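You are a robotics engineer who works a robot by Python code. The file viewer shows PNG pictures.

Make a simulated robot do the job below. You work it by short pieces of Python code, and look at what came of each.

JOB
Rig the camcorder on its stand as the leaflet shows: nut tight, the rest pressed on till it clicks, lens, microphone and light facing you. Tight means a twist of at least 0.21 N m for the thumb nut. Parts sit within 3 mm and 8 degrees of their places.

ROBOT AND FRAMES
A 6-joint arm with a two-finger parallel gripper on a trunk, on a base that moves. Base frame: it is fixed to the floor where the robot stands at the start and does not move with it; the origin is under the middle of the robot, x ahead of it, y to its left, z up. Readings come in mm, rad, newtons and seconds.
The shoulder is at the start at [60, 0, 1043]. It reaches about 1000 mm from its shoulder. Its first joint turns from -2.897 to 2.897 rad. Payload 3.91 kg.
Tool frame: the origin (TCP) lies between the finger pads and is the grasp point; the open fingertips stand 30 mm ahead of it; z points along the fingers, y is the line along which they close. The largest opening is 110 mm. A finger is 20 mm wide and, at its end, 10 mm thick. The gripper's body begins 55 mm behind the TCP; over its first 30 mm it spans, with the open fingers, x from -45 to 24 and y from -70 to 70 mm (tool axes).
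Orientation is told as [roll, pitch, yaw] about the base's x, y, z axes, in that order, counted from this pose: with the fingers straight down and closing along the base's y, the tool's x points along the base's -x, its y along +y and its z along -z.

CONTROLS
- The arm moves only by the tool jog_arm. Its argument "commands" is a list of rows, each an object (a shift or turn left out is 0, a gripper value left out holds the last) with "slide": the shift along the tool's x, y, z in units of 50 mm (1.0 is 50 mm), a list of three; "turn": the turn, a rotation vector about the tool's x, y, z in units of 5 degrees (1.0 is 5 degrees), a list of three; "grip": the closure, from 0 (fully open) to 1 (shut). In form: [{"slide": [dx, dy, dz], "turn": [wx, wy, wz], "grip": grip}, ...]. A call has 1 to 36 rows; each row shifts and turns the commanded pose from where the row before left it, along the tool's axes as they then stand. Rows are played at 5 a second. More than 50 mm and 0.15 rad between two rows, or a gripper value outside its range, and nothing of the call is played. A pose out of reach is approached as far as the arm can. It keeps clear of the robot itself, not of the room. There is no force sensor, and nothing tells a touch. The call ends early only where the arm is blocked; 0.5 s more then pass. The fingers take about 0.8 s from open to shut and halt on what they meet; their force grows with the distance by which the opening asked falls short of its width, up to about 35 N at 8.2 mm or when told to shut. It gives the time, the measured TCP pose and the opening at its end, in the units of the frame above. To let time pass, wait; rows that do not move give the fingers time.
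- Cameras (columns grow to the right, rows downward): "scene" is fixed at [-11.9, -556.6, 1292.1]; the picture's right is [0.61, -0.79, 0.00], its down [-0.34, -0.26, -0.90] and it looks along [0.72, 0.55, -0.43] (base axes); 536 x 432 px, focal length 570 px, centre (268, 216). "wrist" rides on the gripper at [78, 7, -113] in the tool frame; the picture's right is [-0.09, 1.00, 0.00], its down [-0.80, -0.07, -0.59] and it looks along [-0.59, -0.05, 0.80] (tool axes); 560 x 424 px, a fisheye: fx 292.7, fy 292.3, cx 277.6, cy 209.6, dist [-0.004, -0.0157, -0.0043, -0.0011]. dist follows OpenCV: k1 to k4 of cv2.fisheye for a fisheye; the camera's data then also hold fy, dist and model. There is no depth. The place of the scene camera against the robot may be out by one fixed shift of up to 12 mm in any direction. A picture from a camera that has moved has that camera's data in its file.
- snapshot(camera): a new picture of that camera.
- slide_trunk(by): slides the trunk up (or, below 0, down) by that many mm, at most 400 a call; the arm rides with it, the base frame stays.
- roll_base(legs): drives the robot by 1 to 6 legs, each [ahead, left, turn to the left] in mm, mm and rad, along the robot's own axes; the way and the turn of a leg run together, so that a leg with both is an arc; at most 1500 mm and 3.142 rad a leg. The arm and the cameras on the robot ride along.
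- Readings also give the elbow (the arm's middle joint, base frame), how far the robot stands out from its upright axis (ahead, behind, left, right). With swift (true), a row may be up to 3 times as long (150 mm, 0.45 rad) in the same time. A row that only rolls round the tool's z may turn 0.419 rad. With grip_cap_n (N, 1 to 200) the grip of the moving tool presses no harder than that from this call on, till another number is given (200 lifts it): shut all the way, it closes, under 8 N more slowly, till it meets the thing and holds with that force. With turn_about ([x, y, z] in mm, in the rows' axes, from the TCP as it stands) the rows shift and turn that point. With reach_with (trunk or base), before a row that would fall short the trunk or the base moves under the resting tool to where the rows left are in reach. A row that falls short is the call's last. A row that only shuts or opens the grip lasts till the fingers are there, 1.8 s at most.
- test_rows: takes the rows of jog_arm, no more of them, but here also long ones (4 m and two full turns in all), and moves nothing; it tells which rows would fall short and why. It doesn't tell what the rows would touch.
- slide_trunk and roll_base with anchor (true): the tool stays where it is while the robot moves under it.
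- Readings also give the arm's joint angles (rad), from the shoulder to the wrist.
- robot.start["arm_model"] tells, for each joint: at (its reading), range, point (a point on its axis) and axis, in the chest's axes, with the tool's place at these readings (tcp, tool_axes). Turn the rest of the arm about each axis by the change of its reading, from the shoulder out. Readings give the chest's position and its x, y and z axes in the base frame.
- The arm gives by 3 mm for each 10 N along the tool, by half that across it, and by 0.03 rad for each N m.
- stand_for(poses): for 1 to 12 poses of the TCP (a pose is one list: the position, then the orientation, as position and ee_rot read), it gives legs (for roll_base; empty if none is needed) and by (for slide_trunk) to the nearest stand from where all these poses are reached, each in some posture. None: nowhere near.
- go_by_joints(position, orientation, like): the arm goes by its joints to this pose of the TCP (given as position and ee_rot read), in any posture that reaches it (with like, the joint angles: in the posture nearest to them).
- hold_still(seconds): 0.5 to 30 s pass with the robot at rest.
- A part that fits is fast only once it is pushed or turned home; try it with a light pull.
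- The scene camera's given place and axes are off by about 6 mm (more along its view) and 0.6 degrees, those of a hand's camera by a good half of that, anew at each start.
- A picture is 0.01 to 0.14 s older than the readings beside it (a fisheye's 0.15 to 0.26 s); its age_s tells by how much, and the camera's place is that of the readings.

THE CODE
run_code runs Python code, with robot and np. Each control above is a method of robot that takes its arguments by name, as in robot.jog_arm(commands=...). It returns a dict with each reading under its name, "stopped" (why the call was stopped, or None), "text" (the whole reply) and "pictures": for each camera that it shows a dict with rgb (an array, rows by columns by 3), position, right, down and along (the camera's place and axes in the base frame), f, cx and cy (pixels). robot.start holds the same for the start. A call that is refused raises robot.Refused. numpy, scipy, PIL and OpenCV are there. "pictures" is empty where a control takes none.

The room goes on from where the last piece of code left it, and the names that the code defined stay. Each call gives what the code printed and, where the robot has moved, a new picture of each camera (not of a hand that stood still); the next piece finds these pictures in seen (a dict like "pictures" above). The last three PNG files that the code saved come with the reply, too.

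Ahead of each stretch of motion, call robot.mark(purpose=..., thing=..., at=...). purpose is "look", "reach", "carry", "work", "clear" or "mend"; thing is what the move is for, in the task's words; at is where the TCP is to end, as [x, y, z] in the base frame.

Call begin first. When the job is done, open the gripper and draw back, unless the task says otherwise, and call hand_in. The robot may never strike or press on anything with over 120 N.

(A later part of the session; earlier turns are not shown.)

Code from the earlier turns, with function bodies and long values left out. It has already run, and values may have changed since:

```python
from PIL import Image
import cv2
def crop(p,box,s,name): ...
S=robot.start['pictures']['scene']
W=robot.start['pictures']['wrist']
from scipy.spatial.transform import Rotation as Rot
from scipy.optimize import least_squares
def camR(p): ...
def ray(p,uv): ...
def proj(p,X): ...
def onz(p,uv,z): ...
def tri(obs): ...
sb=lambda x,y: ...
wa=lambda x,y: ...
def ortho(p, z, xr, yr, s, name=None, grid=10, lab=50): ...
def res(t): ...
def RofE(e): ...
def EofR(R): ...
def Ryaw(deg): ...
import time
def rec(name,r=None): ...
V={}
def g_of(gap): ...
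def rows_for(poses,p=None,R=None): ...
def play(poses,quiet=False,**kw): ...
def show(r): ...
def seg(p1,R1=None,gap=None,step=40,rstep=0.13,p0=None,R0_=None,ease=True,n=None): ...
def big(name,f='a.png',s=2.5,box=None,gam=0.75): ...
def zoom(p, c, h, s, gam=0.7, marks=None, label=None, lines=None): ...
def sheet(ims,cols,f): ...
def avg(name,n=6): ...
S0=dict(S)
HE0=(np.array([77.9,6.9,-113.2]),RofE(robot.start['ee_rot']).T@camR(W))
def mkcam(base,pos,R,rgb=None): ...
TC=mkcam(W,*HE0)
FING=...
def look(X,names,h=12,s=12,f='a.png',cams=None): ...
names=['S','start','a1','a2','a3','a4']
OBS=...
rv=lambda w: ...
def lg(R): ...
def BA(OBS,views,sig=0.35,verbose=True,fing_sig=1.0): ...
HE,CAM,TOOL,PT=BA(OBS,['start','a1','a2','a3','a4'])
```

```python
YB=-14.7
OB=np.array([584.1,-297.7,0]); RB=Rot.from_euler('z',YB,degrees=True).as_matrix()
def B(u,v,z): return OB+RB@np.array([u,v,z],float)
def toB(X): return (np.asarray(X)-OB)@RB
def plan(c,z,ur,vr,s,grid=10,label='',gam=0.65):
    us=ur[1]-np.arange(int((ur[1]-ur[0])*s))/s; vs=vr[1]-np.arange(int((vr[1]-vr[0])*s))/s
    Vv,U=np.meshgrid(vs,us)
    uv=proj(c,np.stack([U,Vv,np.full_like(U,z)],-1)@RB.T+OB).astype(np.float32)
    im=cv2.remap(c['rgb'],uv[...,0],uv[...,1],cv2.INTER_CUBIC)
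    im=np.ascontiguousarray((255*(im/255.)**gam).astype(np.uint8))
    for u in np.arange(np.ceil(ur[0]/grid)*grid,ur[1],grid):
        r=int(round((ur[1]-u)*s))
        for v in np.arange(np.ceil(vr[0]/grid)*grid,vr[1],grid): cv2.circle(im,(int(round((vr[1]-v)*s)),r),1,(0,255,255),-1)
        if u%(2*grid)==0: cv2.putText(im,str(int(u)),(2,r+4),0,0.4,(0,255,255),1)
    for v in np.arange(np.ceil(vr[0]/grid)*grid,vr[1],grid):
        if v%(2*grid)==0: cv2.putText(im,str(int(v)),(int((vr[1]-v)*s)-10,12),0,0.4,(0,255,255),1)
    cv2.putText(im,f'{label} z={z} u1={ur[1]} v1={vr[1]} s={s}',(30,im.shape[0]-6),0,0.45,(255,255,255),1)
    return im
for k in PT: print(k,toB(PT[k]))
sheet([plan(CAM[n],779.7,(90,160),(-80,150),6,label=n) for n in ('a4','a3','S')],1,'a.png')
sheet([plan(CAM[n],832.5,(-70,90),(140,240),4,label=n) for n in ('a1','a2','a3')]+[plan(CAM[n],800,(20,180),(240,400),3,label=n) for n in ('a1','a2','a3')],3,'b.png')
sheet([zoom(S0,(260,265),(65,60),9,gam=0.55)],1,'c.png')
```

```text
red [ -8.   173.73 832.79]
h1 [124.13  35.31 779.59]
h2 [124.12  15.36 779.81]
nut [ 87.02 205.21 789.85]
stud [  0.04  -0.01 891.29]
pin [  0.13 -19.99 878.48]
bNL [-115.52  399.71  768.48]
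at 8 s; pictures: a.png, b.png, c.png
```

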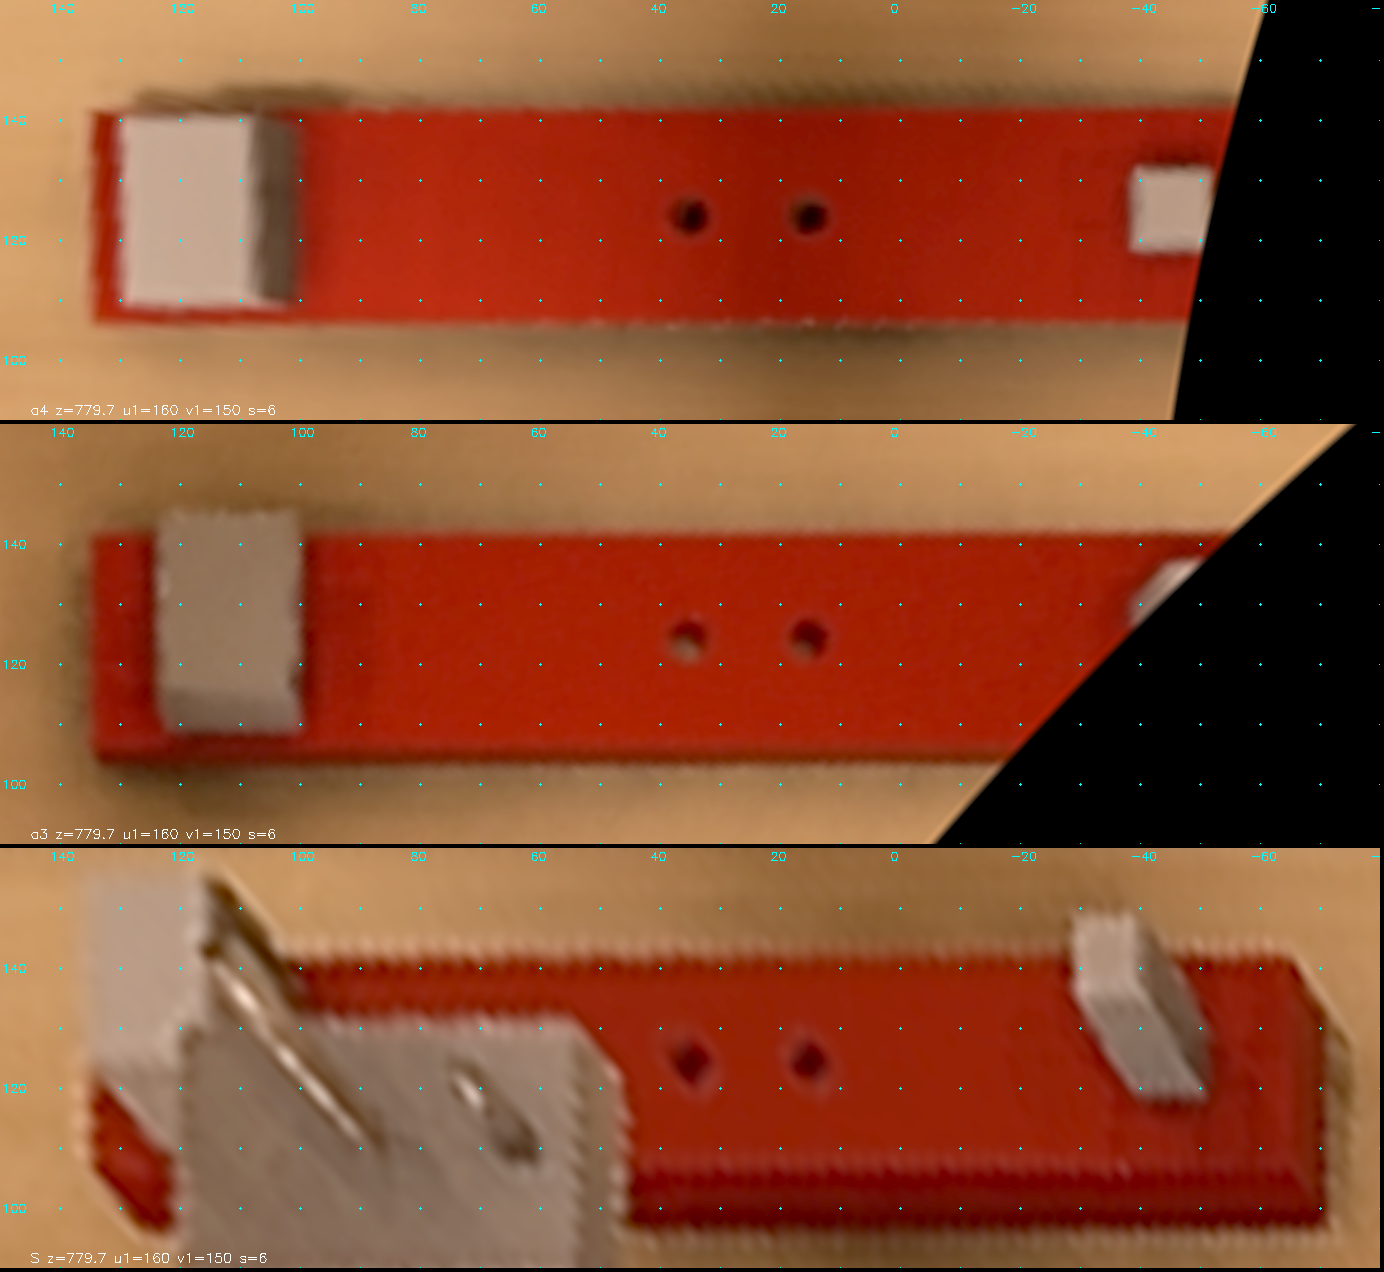

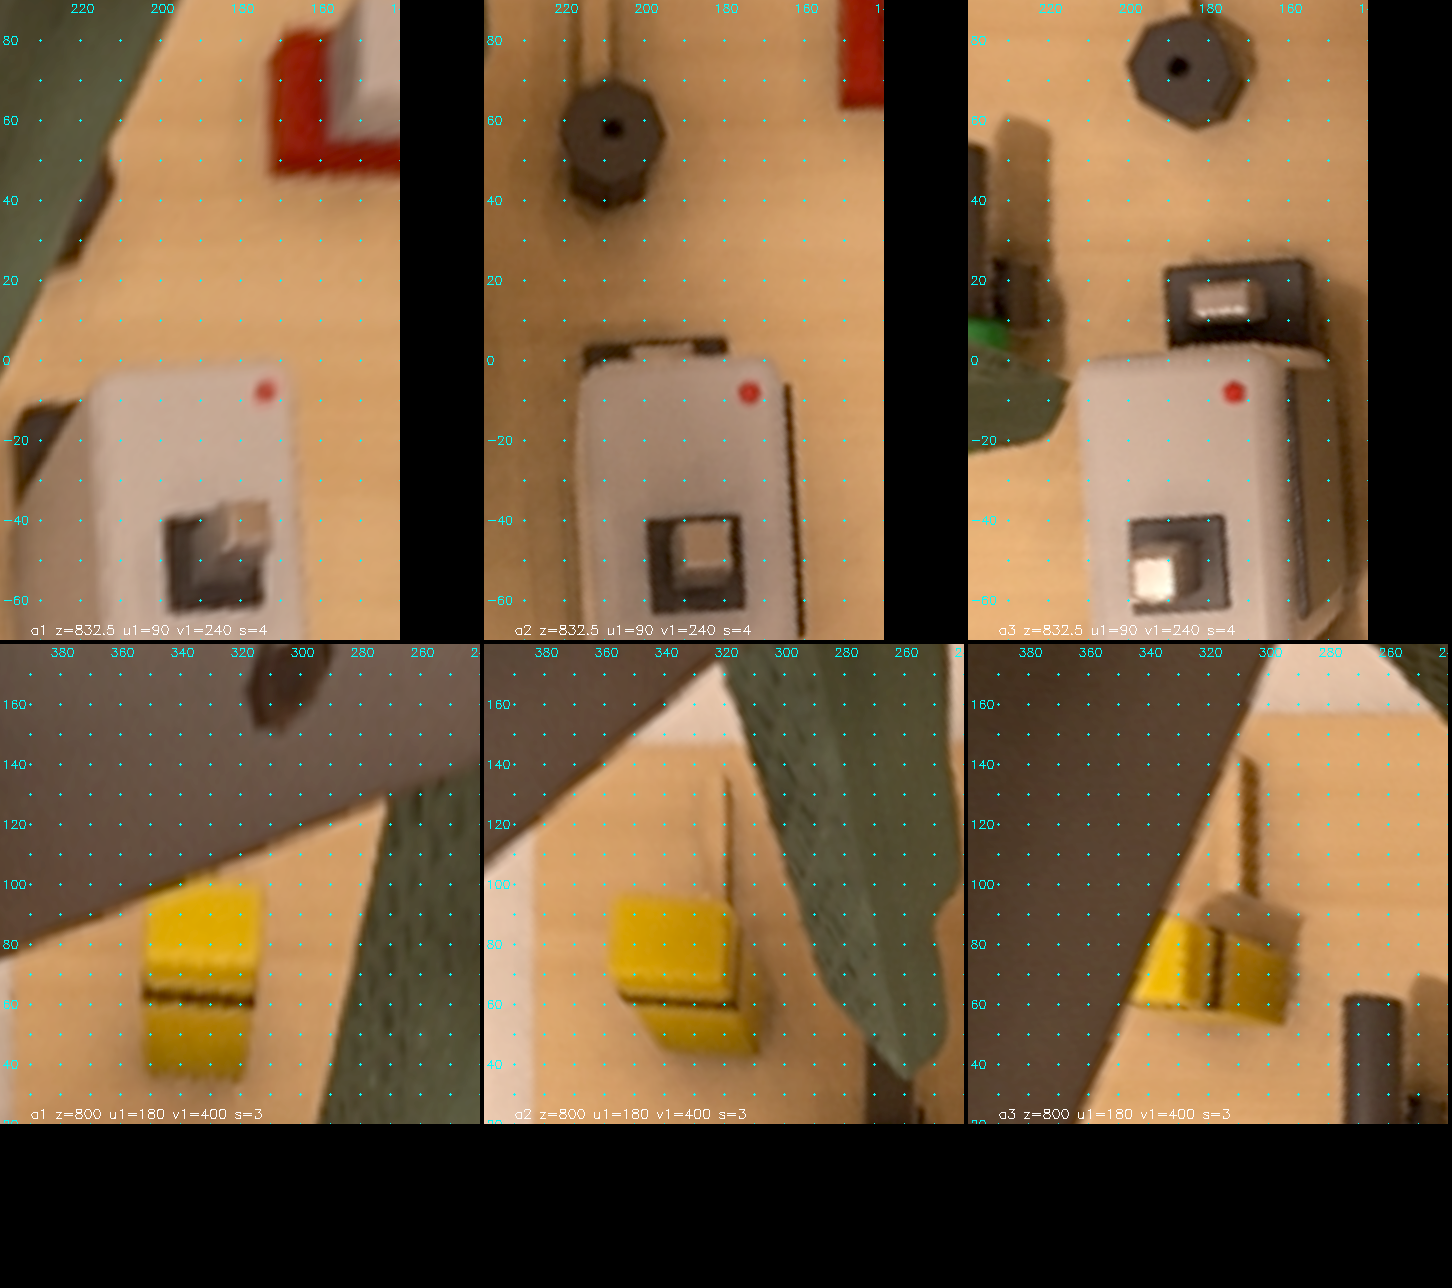

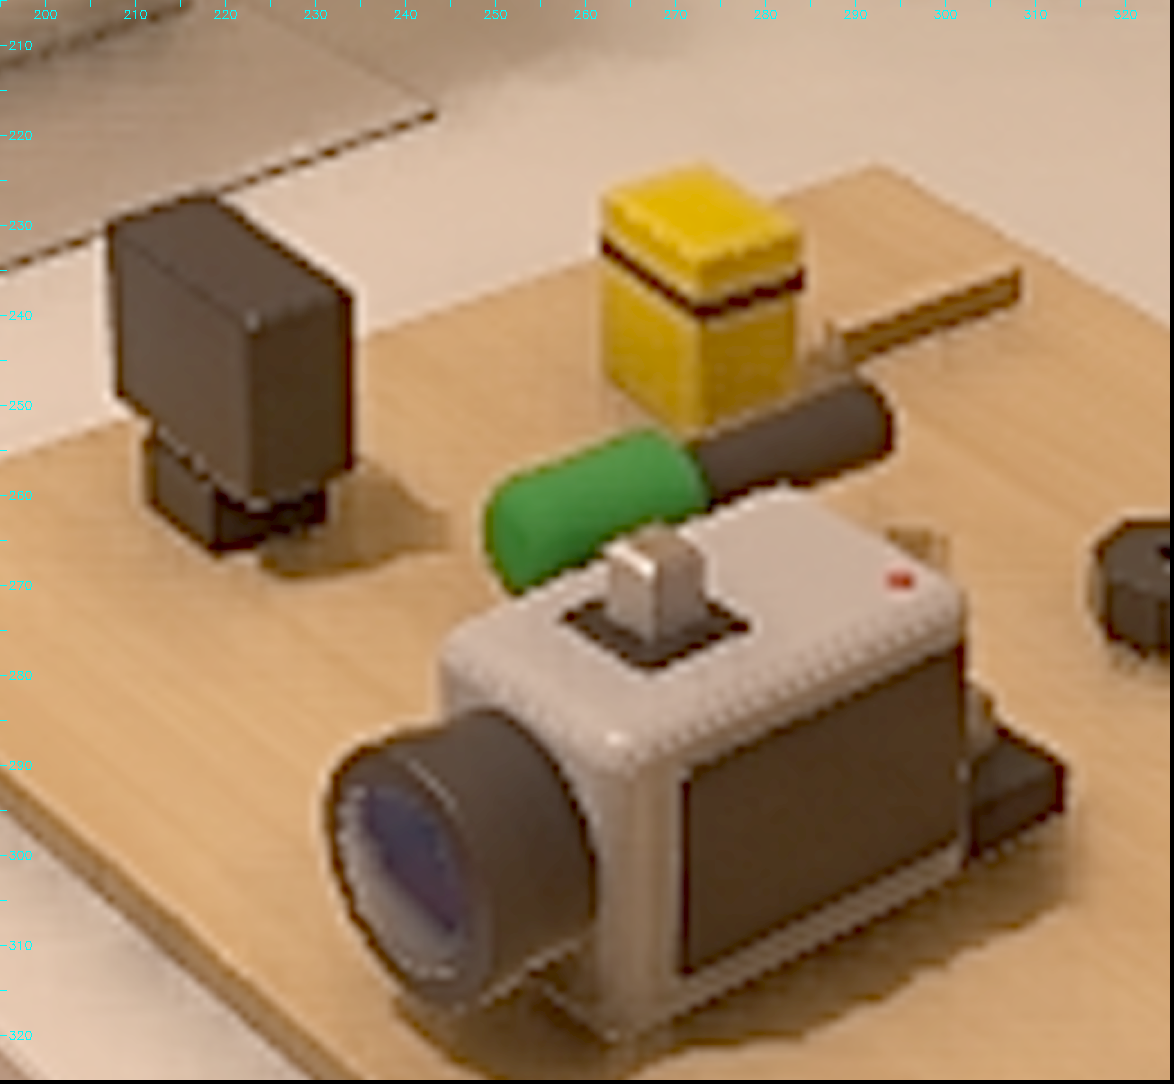

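```python
def Rz(d): 
    a=np.radians(d);c,s=np.cos(a),np.sin(a);return np.array([[c,-s,0],[s,c,0],[0,0,1.]])
class Pr:
    # prism: polygon (ccw) in local xy, extruded z0..z1, frame (o,R)
    def __init__(s,poly,z0,z1,o,R,smooth=False,skip=(),w=1.0):
        n=len(poly);s.n=n;s.smooth=smooth;s.skip=skip;s.poly=poly;s.z=(z0,z1);s.o=o;s.R=R;s.w=w
        L=np.empty((2*n,3));L[:n,:2]=poly;L[n:,:2]=poly;L[:n,2]=z0;L[n:,2]=z1
        s.V=L@R.T+o
    def faces(s):
        n=s.n;d=np.roll(s.poly,-1,0)-s.poly;N=np.c_[d[:,1],-d[:,0],np.zeros(n)];N/=np.linalg.norm(N,axis=1)[:,None]
        N=np.r_[N,[[0,0,-1],[0,0,1]]]@s.R.T
        P=np.r_[s.V[:n],s.V[:1],s.V[n:n+1]]
        return N,(N*P).sum(1)
    def edges(s,eye):
        N,D=s.faces();fr=N@eye>D;n=s.n;E=[]
        for i in range(n):
            j=(i+1)%n
            if (fr[i] or fr[n]) and 'bot' not in s.skip and not('sil' in s.skip and fr[i] and fr[n]): E.append((i,j))
            if (fr[i] or fr[n+1]) and 'top' not in s.skip and not('sil' in s.skip and fr[i] and fr[n+1]): E.append((n+i,n+j))
            if 'side' not in s.skip and ((fr[i]!=fr[j]) if (s.smooth or 'sil' in s.skip) else (fr[i] or fr[j])): E.append((j,n+j))
        return E
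    def hides(s,P,eye,pad=0.0):
        N,D=s.faces();d=eye-P;num=D+pad-P@N.T;den=d@N.T
        with np.errstate(divide='ignore',invalid='ignore'):t=num/den
        t0=np.where(den<0,t,-np.inf).max(1);t1=np.where(den>0,t,np.inf).min(1)
        L=np.linalg.norm(d,axis=1)
        return (np.minimum(t1,1)-np.maximum(t0,0))*L>1.0+3*pad
def rect(cx,cy,a,b): return np.array([[cx-a/2,cy-b/2],[cx+a/2,cy-b/2],[cx+a/2,cy+b/2],[cx-a/2,cy+b/2]])
def ngon(cx,cy,r,n=32,ph=0): 
    a=np.radians(ph)+np.arange(n)*2*np.pi/n;return np.c_[cx+r*np.cos(a),cy+r*np.sin(a)]
RU=np.array([[0,0,1],[1,0,0],[0,1,0.]])  # local z -> u, x -> v, y -> z
P={'zb':770,'bd_u':25,'bd_v':135,'bd_yaw':0,'bd_a':280,'bd_b':530,
'bar_u':124.1,'bar_v':35.3,'bar_z':779.7,'bar_yaw':0,'bar_w':36,'bar_l':200,'bar_t':8,'blk_v':76,'blk_a':30,'blk_b':22,'blk_h':14,'lp_v':-80,'lp_a':13,'lp_b':12,'lp_h':13,
'st_u':0,'st_v':0,'st_yaw':0,'pl_z':870,'pl_a':40,'pl_b':60,'pl_t':6,'base_r':75,'base_z':783,'col_r':12,
'cam_u':-41,'cam_v':189,'cam_z':832.5,'cam_yaw':2.5,'cam_a':80,'cam_b':50,'cam_h':61,'sh_u':-10,'sh_a':24,'sh_h':1,'mp_a':12,'mp_h':14,'sf_u':55,'sf_a':30,'sf_b':42,'sf_h':14,'bp_u':56,'bp_a':10,'bp_b':17,'bp_h':12,'ln_r':23,'ln_z':-28,'ln_l':26,
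'nut_u':87,'nut_v':205.2,'nut_z':789.9,'nut_yaw':0,'nut_r':16,'nut_h':18,
'bat_u':72,'bat_v':332,'bat_z':815,'bat_yaw':-6,'bat_a':28,'bat_b':36,'bat_h':44,
'li_u':-20,'li_v':340,'li_z':828,'li_yaw':0,'li_a':22,'li_b':54,'li_h':40,'lf_a':24,'lf_b':24,'lf_h':18,'lf_u':0,
'mi_u':0,'mi_v':255,'mi_z':800,'mi_yaw':0,'mi_r':9,'mi_e':60,'mf_r':13,'mf_0':-30,'mf_1':8,'mb_a':22,'mb_b':22,'mb_z':-10,'mb_h':18}
def frame(P,k): return B(P[k+'_u'],P[k+'_v'],P.get(k+'_z',0)),RB@Rz(P[k+'_yaw'])
def m_board(P,o,R): return [Pr(rect(0,0,P['bd_a'],P['bd_b']),P['zb']-8,P['zb'],o,R,skip=('bot','side'))]
def m_bar(P,o,R): return [Pr(rect(0,0,P['bar_w'],P['bar_l']),-P['bar_t'],0,o,R),Pr(rect(0,P['blk_v'],P['blk_a'],P['blk_b']),0,P['blk_h'],o,R),Pr(rect(0,P['lp_v'],P['lp_a'],P['lp_b']),0,P['lp_h'],o,R)]
def m_st(P,o,R): return [Pr(rect(0,0,P['pl_a'],P['pl_b']),P['pl_z']-P['pl_t'],P['pl_z'],o,R),Pr(ngon(0,0,P['base_r'],48),P['zb'],P['base_z'],o,R,True,skip=('sil',),w=0.4),Pr(ngon(0,0,P['col_r']),P['base_z']+15,P['pl_z']-P['pl_t'],o,R,True,skip=('top','bot'))]
def m_cam(P,o,R):
    h=P['cam_h']
    return [Pr(rect(0,0,P['cam_a'],P['cam_b']),-h,0,o,R,skip=('sil',),w=0.3),Pr(rect(P['sh_u'],0,P['sh_a'],P['sh_a']),0,P['sh_h'],o,R,skip=('sil',)),Pr(rect(P['sh_u'],0,P['mp_a'],P['mp_a']),P['sh_h'],P['sh_h']+P['mp_h'],o,R,skip=('sil',)),
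    Pr(rect(P['sf_u'],0,P['sf_a'],P['sf_b']),-h,-h+P['sf_h'],o,R,skip=('sil',)),Pr(rect(P['bp_u'],0,P['bp_a'],P['bp_b']),-h+P['sf_h'],-h+P['sf_h']+P['bp_h'],o,R,skip=('sil',)),
    Pr(ngon(0,P['ln_z'],P['ln_r']),-P['cam_a']/2-P['ln_l'],-P['cam_a']/2,o,R@RU,True,skip=('sil','top'),w=0.3)]
def m_nut(P,o,R): return [Pr(ngon(0,0,P['nut_r'],8,22.5),-P['nut_h'],0,o,R,skip=('sil',))]
def m_bat(P,o,R): return [Pr(rect(0,0,P['bat_a'],P['bat_b']),-P['bat_h'],0,o,R,skip=('sil',))]
def m_li(P,o,R): return [Pr(rect(0,0,P['li_a'],P['li_b']),-P['li_h'],0,o,R,skip=('sil',)),Pr(rect(P['lf_u'],0,P['lf_a'],P['lf_b']),-P['li_h']-P['lf_h'],-P['li_h'],o,R,skip=('sil',))]
def m_mi(P,o,R): return [Pr(ngon(0,0,P['mi_r']),P['mf_1'],P['mi_e'],o,R@RU,True,skip=('sil','bot')),Pr(ngon(0,0,P['mf_r']),P['mf_0'],P['mf_1'],o,R@RU,True,skip=('sil',)),Pr(rect(0,0,P['mb_a'],P['mb_b']),P['mb_z']-P['mb_h'],P['mb_z'],o,R,skip=('sil',))]
MOD={'bd':m_board,'bar':m_bar,'st':m_st,'cam':m_cam,'nut':m_nut,'bat':m_bat,'li':m_li,'mi':m_mi}
def world(P,keys=None): return {k:MOD[k](P,*frame(P,k)) for k in (keys or MOD)}
def gripper(p,R,gap):
    L=[Pr(rect(-10,0,72,146),-95,-54,p,R)]
    for sg in (-1,1):
        L.append(Pr(rect(0,sg*(gap/2+5.5),21,11),-55,30.5,p,R)); L.append(Pr(rect(0,sg*(gap/2+9),22,17),-55,6,p,R))
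    return L
def samples(prs,occ,cam,dp=2.5,pad=0.0):
    eye=np.array(cam['position']);out=[]
    for k,pr in enumerate(prs):
        for (i,j) in pr.edges(eye):
            a,b=proj(cam,pr.V[[i,j]]);n=max(1,min(60,int(np.linalg.norm(a-b)/dp)))
            for t in (np.arange(n)+.5)/n: out.append((k,i,j,t))
    if not out: return np.zeros((0,4)),np.zeros((0,3))
    out=np.array(out);X=spos(prs,out);ok=np.ones(len(X),bool)
    for o in occ:
        own=np.array([prs[int(k)] is o for k in out[:,0]]);
        ok&=own|~o.hides(X,eye,0 if any(o is q for q in prs) else pad)
    uv=proj(cam,X);h,w=cam['rgb'].shape[:2]
    ok&=(uv[:,0]>3)&(uv[:,0]<w-4)&(uv[:,1]>3)&(uv[:,1]<h-4)&((X-eye)@cam['along']>0)
    if cam.get('model'): ok&=np.hypot(uv[:,0]-cam['cx'],uv[:,1]-cam['cy'])<305
    return out[ok],X[ok]
def spos(prs,sm,dt=0):
    off=np.cumsum([0]+[len(p.V) for p in prs]);VV=np.concatenate([p.V for p in prs]);k=off[sm[:,0].astype(int)]
    t=sm[:,3:4]+dt
    return VV[k+sm[:,1].astype(int)]*(1-t)+VV[k+sm[:,2].astype(int)]*t
def occl(n,Wd):
    o=[p for k in Wd for p in Wd[k]]
    return o+(gripper(*TOOL[n],V[n]['gap']) if n in TOOL else [])
def over(k,n,Wd,s=None,size=420,gam=0.6,cam=None,occ=None):
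    cam=cam or CAM[n];prs=Wd[k];sm,X=samples(prs,occ if occ is not None else occl(n,Wd),cam,dp=1.5)
    uvall=proj(cam,np.concatenate([p.V for p in prs]));lo,hi=uvall.min(0),uvall.max(0)
    h=int(max(hi-lo)/2)+8;s=max(1,size//(2*h))
    c=(lo+hi)/2;im=zoom(cam,c,h,s,gam=gam,label=k+' '+n)
    for q in proj(cam,X): 
        x,y=np.round((q-(np.round(c)-h))*s).astype(int)
        if 0<=x<im.shape[1]-1 and 0<=y<im.shape[0]-1: im[y:y+2,x:x+2]=(0,255,0)
    return im[:size,:size]
Wd=world(P)
sheet([over(k,n,Wd) for k in ('cam','bat','li') for n in ('S','a1','a2','a3')],4,'a.png')
sheet([over(k,n,Wd) for k in ('mi','nut') for n in ('S','a2','a3','a4')]+[over('st',n,Wd) for n in ('S','a1','a2','a4')],4,'b.png')
sheet([over('bd',n,Wd,size=800) for n in ('S','a1','a2','a3')],2,'c.png')
```

```text
at 8 s; pictures: a.png, b.png, c.png
```

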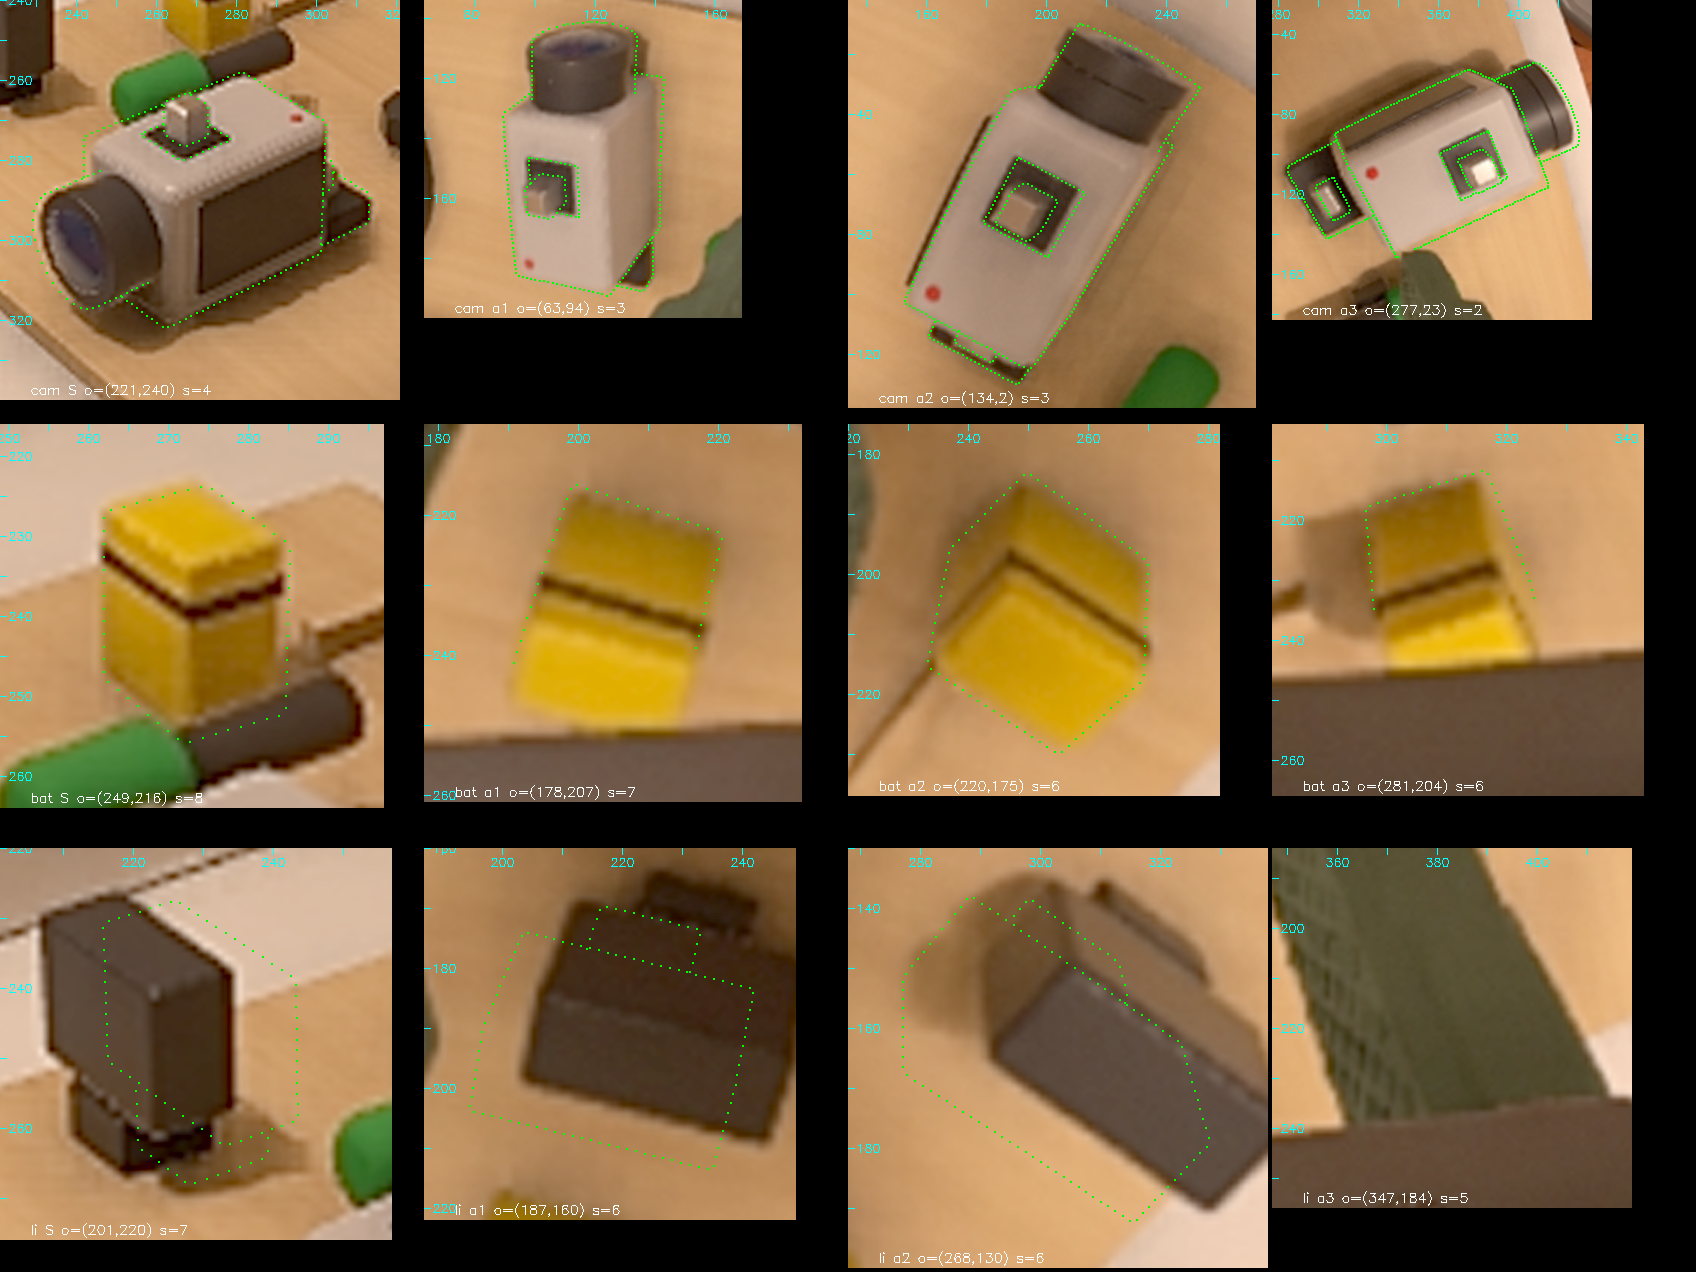

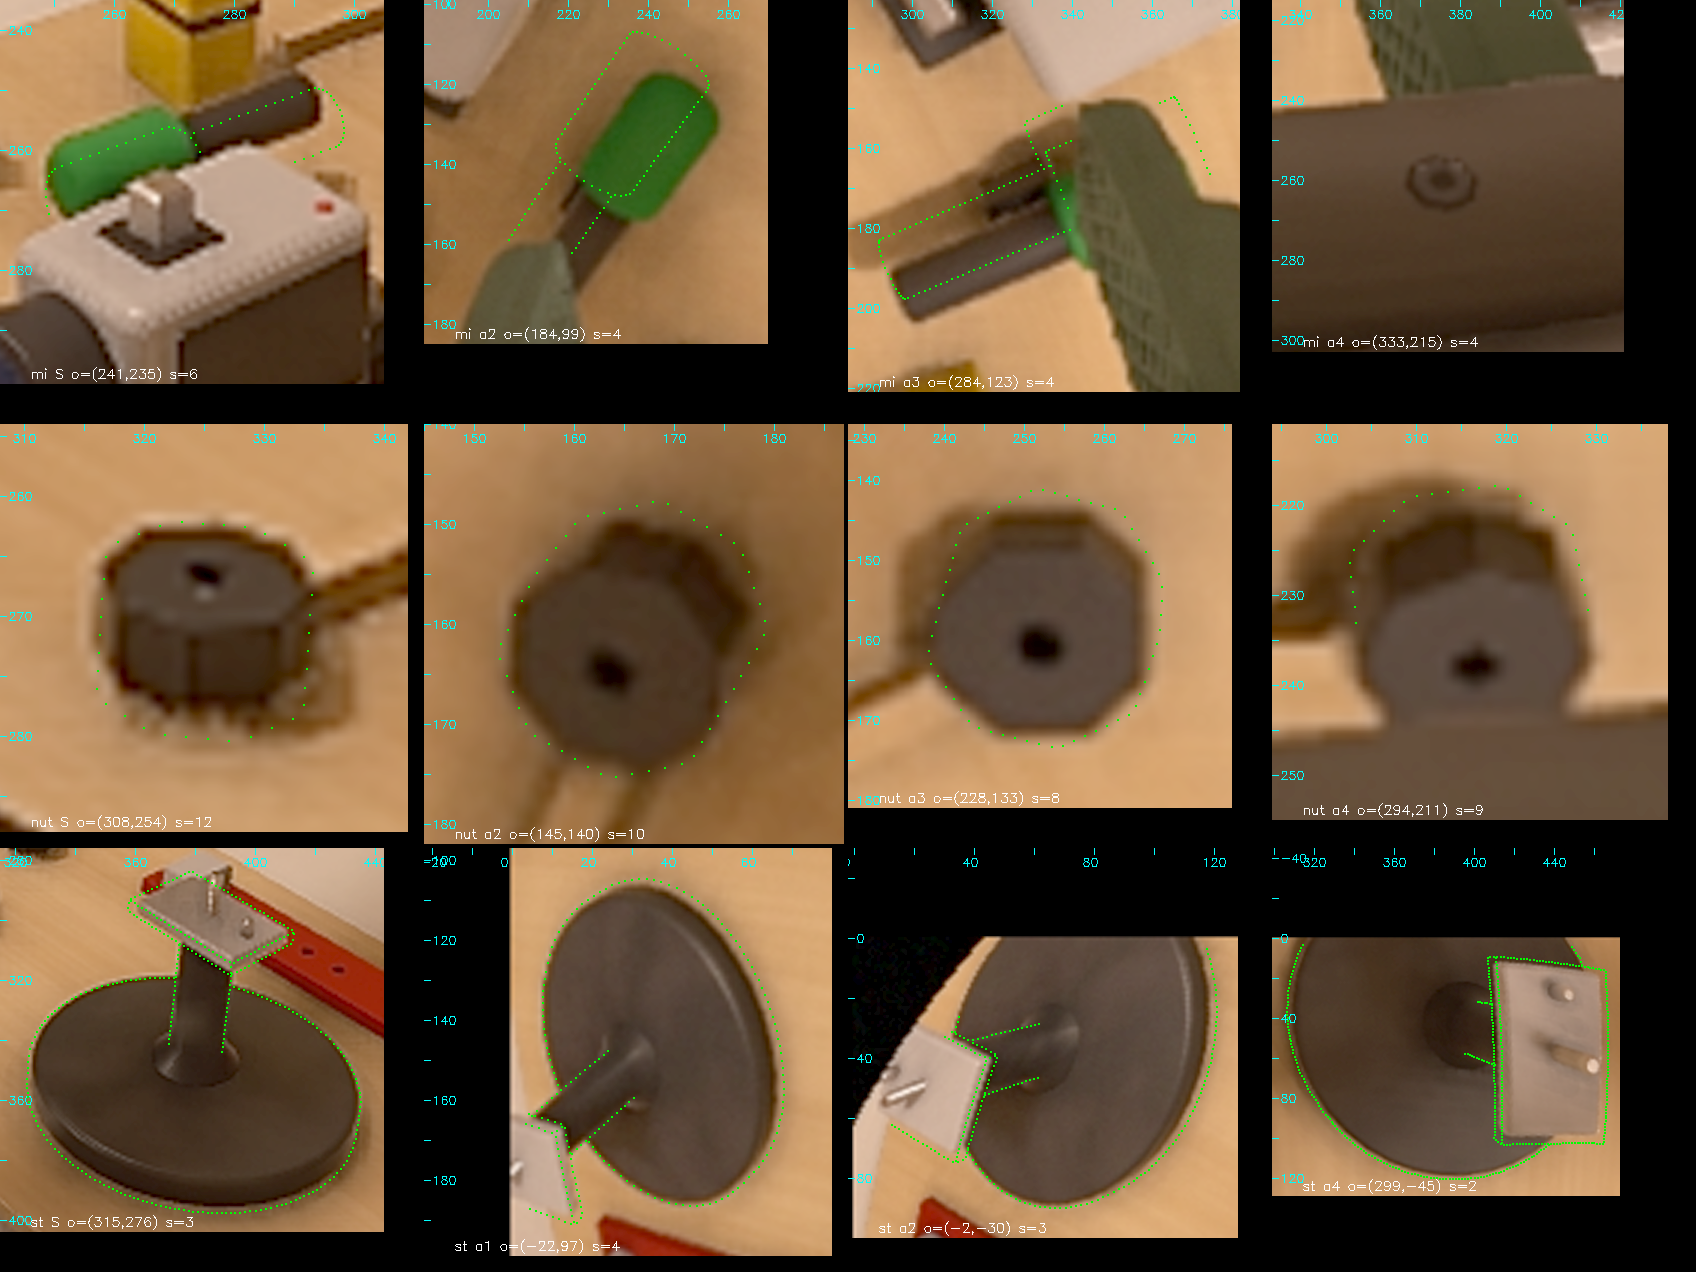

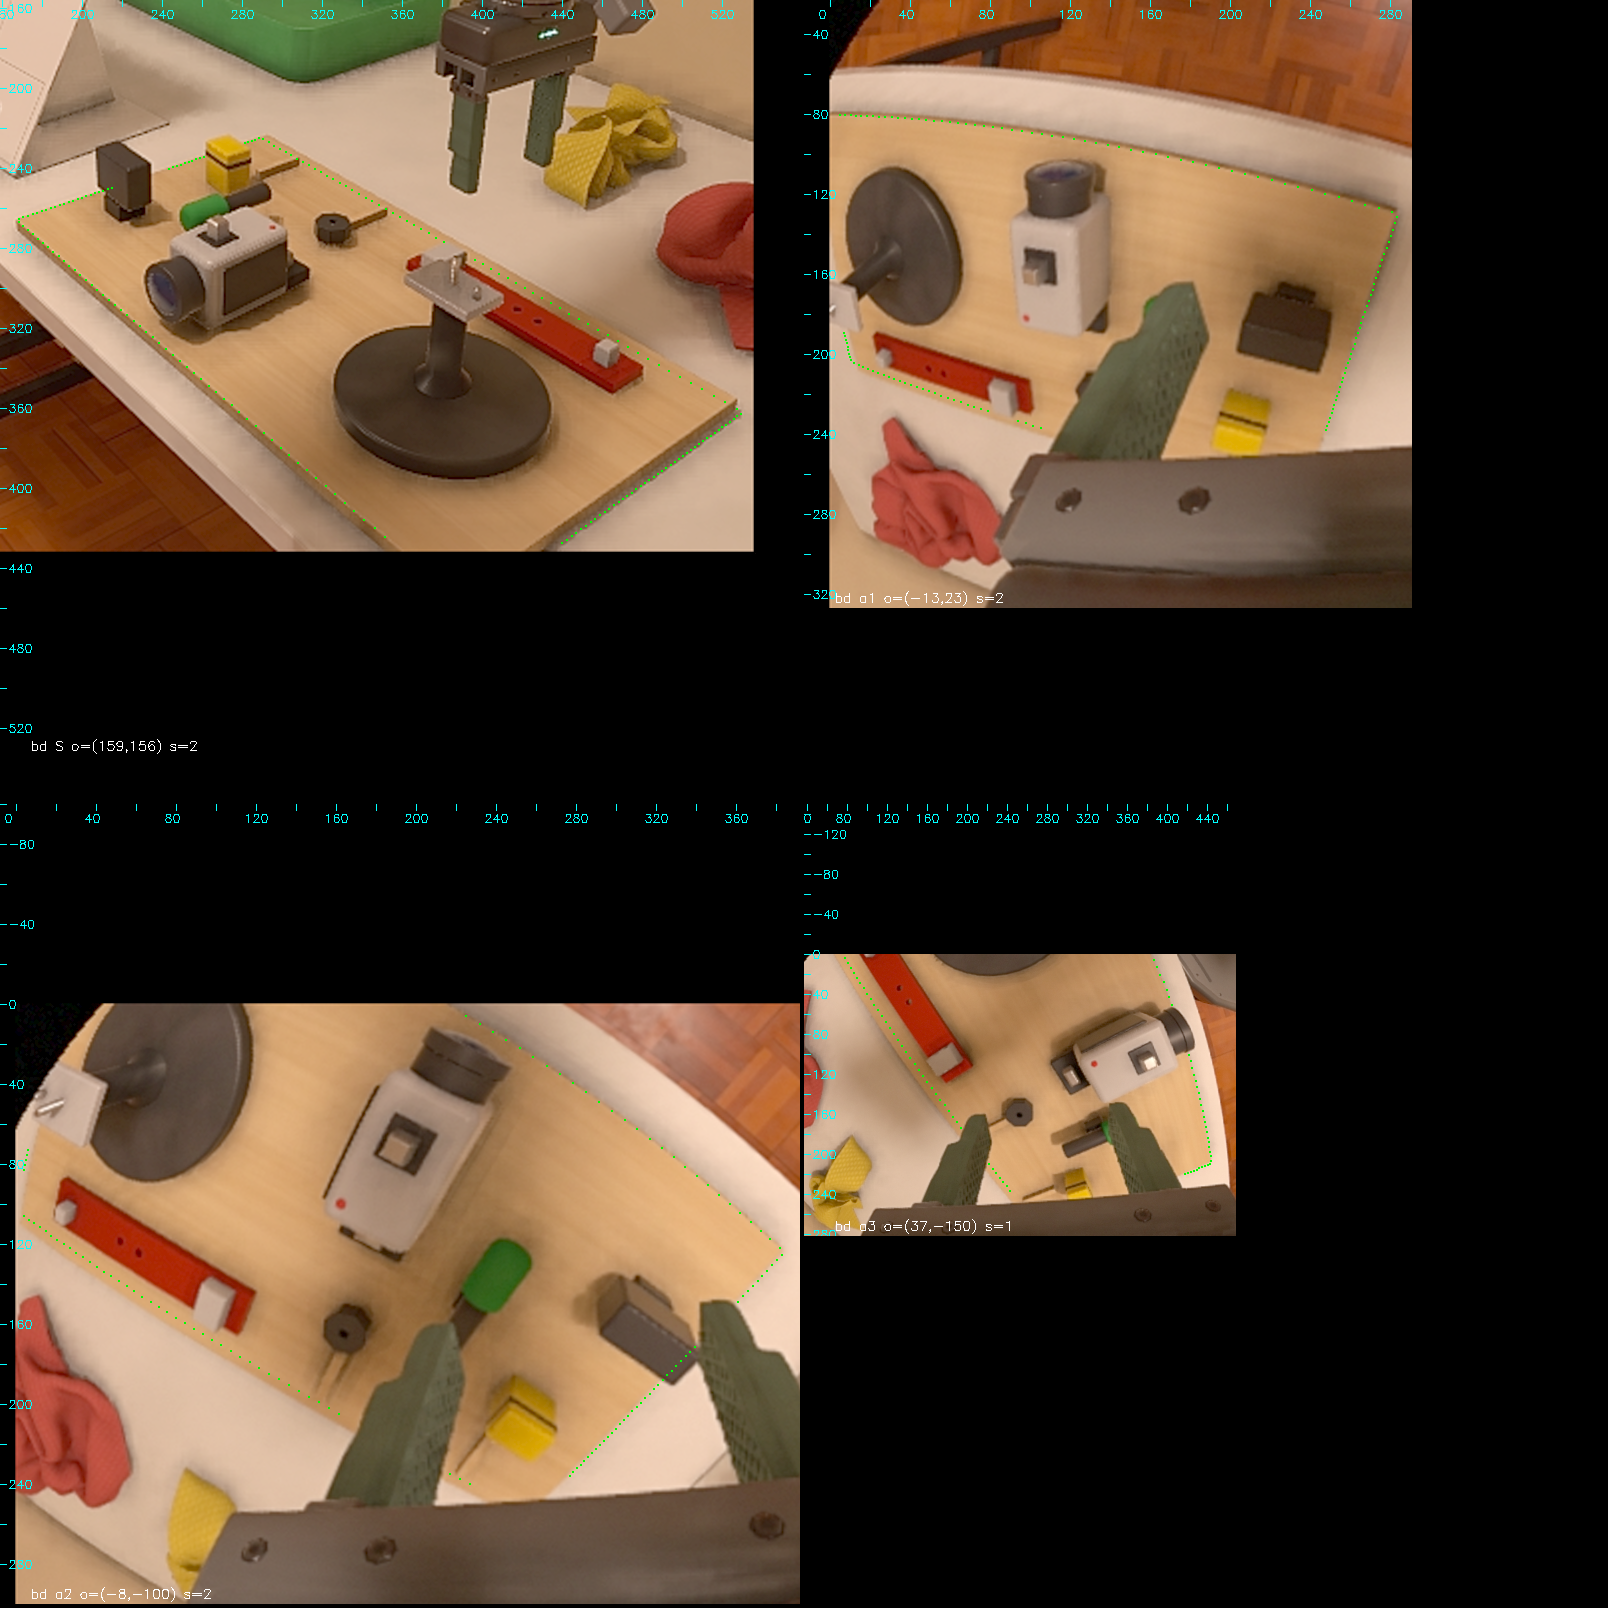

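```python
from scipy.ndimage import map_coordinates,gaussian_filter
_LIN={}
def lin(c):
    k=id(c['rgb'])
    if k not in _LIN: _LIN[k]=(c['rgb'],gaussian_filter(c['rgb'].astype(float),(0.5,0.5,0)))
    return _LIN[k][1]
def match(prs,occ,cam,rng=2.5,thr=4,pad=1.0,dp=2.0):
    sm,X=samples(prs,occ,cam,dp=dp,pad=pad)
    if len(sm)==0: return None
    uv=proj(cam,X);t=proj(cam,spos(prs,sm,0.01))-uv;t/=np.linalg.norm(t,axis=1)[:,None]+1e-12;nn=np.c_[-t[:,1],t[:,0]]
    ss=np.arange(-rng-1,rng+1.01,0.25);I=lin(cam);prof=0
    for dt in (-0.7,0,0.7):
        q=uv[:,None]+nn[:,None]*ss[None,:,None]+t[:,None]*dt
        prof=prof+np.stack([map_coordinates(I[...,c],[q[...,1],q[...,0]],order=1,mode='nearest') for c in range(3)],-1)/3
    d=(prof[:,4:]-prof[:,:-4]);y=d@np.array([.3,.59,.11]);g=np.sqrt(y**2+0.15*((d-y[...,None])**2).sum(-1));s=ss[2:-2]
    pk=np.zeros_like(g,bool);pk[:,1:-1]=(g[:,1:-1]>=g[:,:-2])&(g[:,1:-1]>g[:,2:])
    sc=np.where(pk,g*np.exp(-0.5*(s/(0.7*rng))**2),0);i=sc.argmax(1).clip(1,len(s)-2);a=np.arange(len(g))
    gm,g0,gp=g[a,i-1],g[a,i],g[a,i+1];off=s[i]+0.25*np.clip(0.5*(gm-gp)/(gm-2*g0+gp-1e-9),-1,1)
    ok=(sc.max(1)>0)&(g0>thr)
    w=np.array([prs[int(k)].w for k in sm[:,0]])*np.clip(g0/20,0.2,1)
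    return sm[ok],(uv+nn*off[:,None])[ok],nn[ok],w[ok]
# camera state lives in P too
def addview(n):
    for c in ('x','y','z','a','b','c'): P.setdefault(f'v{n}_{c}',0.)
g6=lambda P,k:np.array([P[k+'_'+c] for c in ('x','y','z','a','b','c')])
def set6(k,v):
    for c,x in zip(('x','y','z','a','b','c'),v): P[k+'_'+c]=float(x)
set6('he',[0.26,-1.2,0.31,-1.44,-3.38,7.42]);set6('sc',[3.52,-6.64,-3.87,-10.44,-1.85,10.41]);set6('co',[-1.48,-1.05,0.37,0.66,1.97,-1.24]);P['fg_y']=0.8;P['fg_z']=0
for n in TOOL: set6('v'+n,np.r_[TOOL[n][0]-V[n]['p'],1000*lg(TOOL[n][1]@V[n]['R'].T)])
for k,X in PT.items():
    for c,x in zip('xyz',X): P[f'pt{k}_{c}']=x
def get_he(P): d=g6(P,'he');return HE0[0]+d[:3],rv(d[3:]/1000)@HE0[1]
def get_tool(P,n): d=g6(P,'v'+n);return V[n]['p']+d[:3],rv(d[3:]/1000)@V[n]['R']
def get_cam(P,n):
    if n=='S' or n.startswith('S:'):
        d=g6(P,'sc');return mkcam(S0 if n=='S' else V[n[2:]]['S'],S['position']+d[:3],rv(d[3:]/1000)@RS)
    p,R=get_tool(P,n);he=get_he(P);return mkcam(V[n]['W'],p+R@he[0],R@he[1])
RS=camR(S)
def camR(p): return np.array([p['right'],p['down'],p['along']],float).T
for e in V.values():
    U,_,Vt=np.linalg.svd(camR(e['W']));e['Wr']=U@Vt
def view_prior(P,n):
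    p,R=get_tool(P,n);e=V[n];co=g6(P,'co')
    if 'Wr' not in e: U,_,Vt=np.linalg.svd(camR(e['W']));e['Wr']=U@Vt
    r=[(p-e['p'])/0.8,lg(R@e['R'].T)*1000/2,(p+R@HE0[0]-e['W']['position'])/0.8,lg(R@HE0[1]@e['Wr'].T)*1000/2]
    if not e.get('contact'): r+=[(p-e['cp']-co[:3])/0.8,(lg(R@e['cR'].T)*1000-co[3:])/3]
    return np.concatenate(r)
# where each object is in each view: default = its place on the board
PLACE={}
def oframe(P,k,n):
    f=PLACE.get((k,n[2:] if n.startswith('S:') else n))
    return f(P,n[2:] if n.startswith('S:') else n) if f else frame(P,k)
def wv(P,n,keys=None): return {k:MOD[k](P,*oframe(P,k,n)) for k in (keys or MOD)}
def occv(P,n,Wd):
    m=n[2:] if n.startswith('S:') else n
    return [p for k in Wd for p in Wd[k]]+(gripper(*get_tool(P,m),V[m]['gap']) if m!='S' else [])
PTF={}  # points given as functions of P and view
def getpt(P,k,n): return PTF[k](P,n) if k in PTF else np.array([P[f'pt{k}_{c}'] for c in 'xyz'])
def fit(pairs,free,rngs=(4,2.5,1.5),pts=None,sig=1.0,prior=None,calib=False,show=True,extra=None):
    views=sorted({n for k,n in pairs}|{n for k in (pts or {}) for n in pts[k]})
    wviews=sorted({n[2:] if n.startswith('S:') else n for n in views}-{'S'})
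    for n in wviews: addview(n)
    free=list(free);P0=dict(P);prior=prior or {}
    for rng in rngs:
        M={}
        for n in views:
            Wd=wv(P,n);cam=get_cam(P,n);occ=occv(P,n,Wd)
            for k,m in pairs:
                if m==n:
                    q=match(Wd[k],occ,cam,rng)
                    if q is not None and len(q[0]): M[k,n]=q
        def res(x):
            Q=dict(P);Q.update(zip(free,x));cams={n:get_cam(Q,n) for n in views};r=[]
            for (k,n),(sm,uv,nn,w) in M.items():
                d=((proj(cams[n],spos(MOD[k](Q,*oframe(Q,k,n)),sm))-uv)*nn).sum(1)
                d=np.sign(d)*np.sqrt(2*0.25*np.log1p(d*d/0.25/2)*2)  # robust
                r.append(d*w/sig/max(1,np.sqrt(len(d)/60)))
            for k in (pts or {}):
                for n,uv in pts[k].items(): r.append((proj(cams[n],getpt(Q,k,n))-uv)/0.25)
            for n in wviews: r.append(view_prior(Q,n))
            if calib:
                r+=[g6(Q,'he')/[3,3,3,6,6,6],g6(Q,'sc')/[8,8,8,10,10,10],g6(Q,'co')/3,[Q['fg_y'],Q['fg_z']]]
                tc=mkcam(W,*get_he(Q))
                for X,uv in FING: r.append((proj(tc,np.array(X)+[0,np.sign(X[1])*Q['fg_y'],Q['fg_z']])-uv)/0.8)
            r.append([(Q[k]-prior[k][0])/prior[k][1] if k in prior else (Q[k]-P0[k])/10 for k in free])
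            if extra: r.append(extra(Q))
            return np.concatenate(r)
        x=np.array([P[k] for k in free],float)
        for it in range(5):
            r0=res(x);J=np.stack([(res(x+1e-3*e)-r0)/1e-3 for e in np.eye(len(x))],1)
            dx=-np.linalg.solve(J.T@J,J.T@r0)
            for a in (1,.5,.2,0):
                if (res(x+a*dx)**2).sum()<=(r0**2).sum(): break
            x=x+a*dx
            if np.abs(a*dx).max()<0.02: break
        P.update(zip(free,map(float,x)))
    sd=np.sqrt(np.diag(np.linalg.inv(J.T@J)))
    if show: print(' '.join(f'{k}={P[k]:.2f}({s:.2f})' for k,s in zip(free,sd)))
    return dict(zip(free,sd))
def ks(*pre): return [k for k in P if any(k.startswith(p+'_') for p in pre)]
def ov(k,n,size=420,gam=0.6):
    Wd=wv(P,n);return over(k,n,Wd,size=size,gam=gam,cam=get_cam(P,n),occ=occv(P,n,Wd))
P.update(bd_u=29,bd_a=289,bd_v=138,bd_b=524,li_u=-27,li_v=357,li_b=54,li_a=20,mi_v=265,mi_u=4,nut_r=15,nut_h=15,pl_a=36,pl_b=56,pl_z=871,bat_a=26,bat_b=34)
t0=time.time()
fit([('li',n) for n in ('S','a1','a2')],['li_u','li_v','li_z','li_yaw'],rngs=(6,4))
fit([('mi',n) for n in ('S','a3','a2')],['mi_u','mi_v','mi_z','mi_yaw'],rngs=(6,4))
fit([('bd',n) for n in ('S','start','a1','a2','a3','a4')],['zb']+ks('bd'))
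fit([('bar',n) for n in ('S','a1','a2','a3','a4')],ks('bar','blk','lp'))
fit([('st',n) for n in ('S','a1','a2','a4')],ks('st','pl','base','col'))
fit([('cam',n) for n in ('S','start','a1','a2','a3')],ks('cam','sh','mp','sf','bp','ln'))
fit([('nut',n) for n in ('S','a2','a3','a4')],ks('nut'))
fit([('bat',n) for n in ('S','a1','a2','a3')],ks('bat'))
fit([('li',n) for n in ('S','start','a1','a2')],ks('li','lf'))
fit([('mi',n) for n in ('S','a3','a2')],[k for k in ks('mi','mf') if k!='mi_u'])
print(time.time()-t0)
sheet([ov(k,n) for k in ('cam','bat','li') for n in ('S','a1','a2','a3')],4,'a.png')
sheet([ov(k,n) for k in ('mi','nut') for n in ('S','a2','a3','a4')]+[ov('bar',n) for n in ('S','a2','a3','a4')],4,'b.png')
```

```text
li_u=-31.94(0.25) li_v=350.13(0.22) li_z=830.41(0.40) li_yaw=3.47(0.61)
mi_u=1.63(0.31) mi_v=264.62(0.24) mi_z=800.36(0.45) mi_yaw=0.07(0.40)
zb=769.95(0.21) bd_u=29.92(0.14) bd_v=139.90(0.20) bd_yaw=0.05(0.05) bd_a=289.70(0.26) bd_b=520.82(0.38)
bar_u=124.10(0.15) bar_v=34.94(0.34) bar_z=779.64(0.30) bar_yaw=0.20(0.10) bar_w=35.68(0.31) bar_l=200.43(0.69) bar_t=8.64(0.45) blk_v=76.31(0.39) blk_a=29.73(0.53) blk_b=21.82(0.40) blk_h=12.89(0.57) lp_v=-79.53(0.55) lp_a=11.75(0.73) lp_b=12.26(0.86) lp_h=13.04(0.81)
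st_u=0.20(0.13) st_v=-0.40(0.13) st_yaw=0.01(0.40) pl_z=869.63(0.27) pl_a=35.57(0.38) pl_b=55.78(0.29) pl_t=6.15(0.48) base_r=72.83(0.40) base_z=785.56(0.86) col_r=11.59(0.39)
cam_u=-39.20(0.74) cam_v=187.75(0.16) cam_z=832.58(0.54) cam_yaw=3.46(0.31) cam_a=79.52(1.56) cam_b=48.33(1.35) cam_h=60.75(1.32) sh_u=-11.82(0.76) sh_a=23.55(0.40) sh_h=1.59(0.89) mp_a=11.75(0.48) mp_h=13.03(0.96) sf_u=55.02(4.52) sf_a=29.99(8.95) sf_b=42.70(1.02) sf_h=9.50(1.59) bp_u=53.70(0.87) bp_a=17.13(0.89) bp_b=16.69(1.46) bp_h=11.53(1.68) ln_r=22.55(0.96) ln_z=-28.16(1.62) ln_l=25.98(1.35)
nut_u=87.24(0.26) nut_v=205.23(0.23) nut_z=789.67(0.63) nut_yaw=12.97(2.03) nut_r=15.68(0.23) nut_h=14.23(0.83)
bat_u=72.08(0.40) bat_v=333.67(0.37) bat_z=815.23(0.70) bat_yaw=-3.24(1.28) bat_a=24.55(0.68) bat_b=37.89(0.63) bat_h=44.66(0.96)
li_u=-32.16(0.20) li_v=349.95(0.17) li_z=830.00(0.40) li_yaw=-1.12(0.44) li_a=24.09(0.39) li_b=54.18(0.34) li_h=40.07(0.73) lf_a=27.08(1.19) lf_b=26.26(0.94) lf_h=17.88(0.87) lf_u=0.18(0.62)
mi_v=264.67(0.20) mi_z=800.86(0.35) mi_yaw=-0.12(0.33) mi_r=8.30(0.14) mi_e=59.56(0.28) mf_r=13.19(0.24) mf_0=-24.72(0.41) mf_1=9.23(0.39)
9.861237287521362
at 8 s; pictures: a.png, b.png
```

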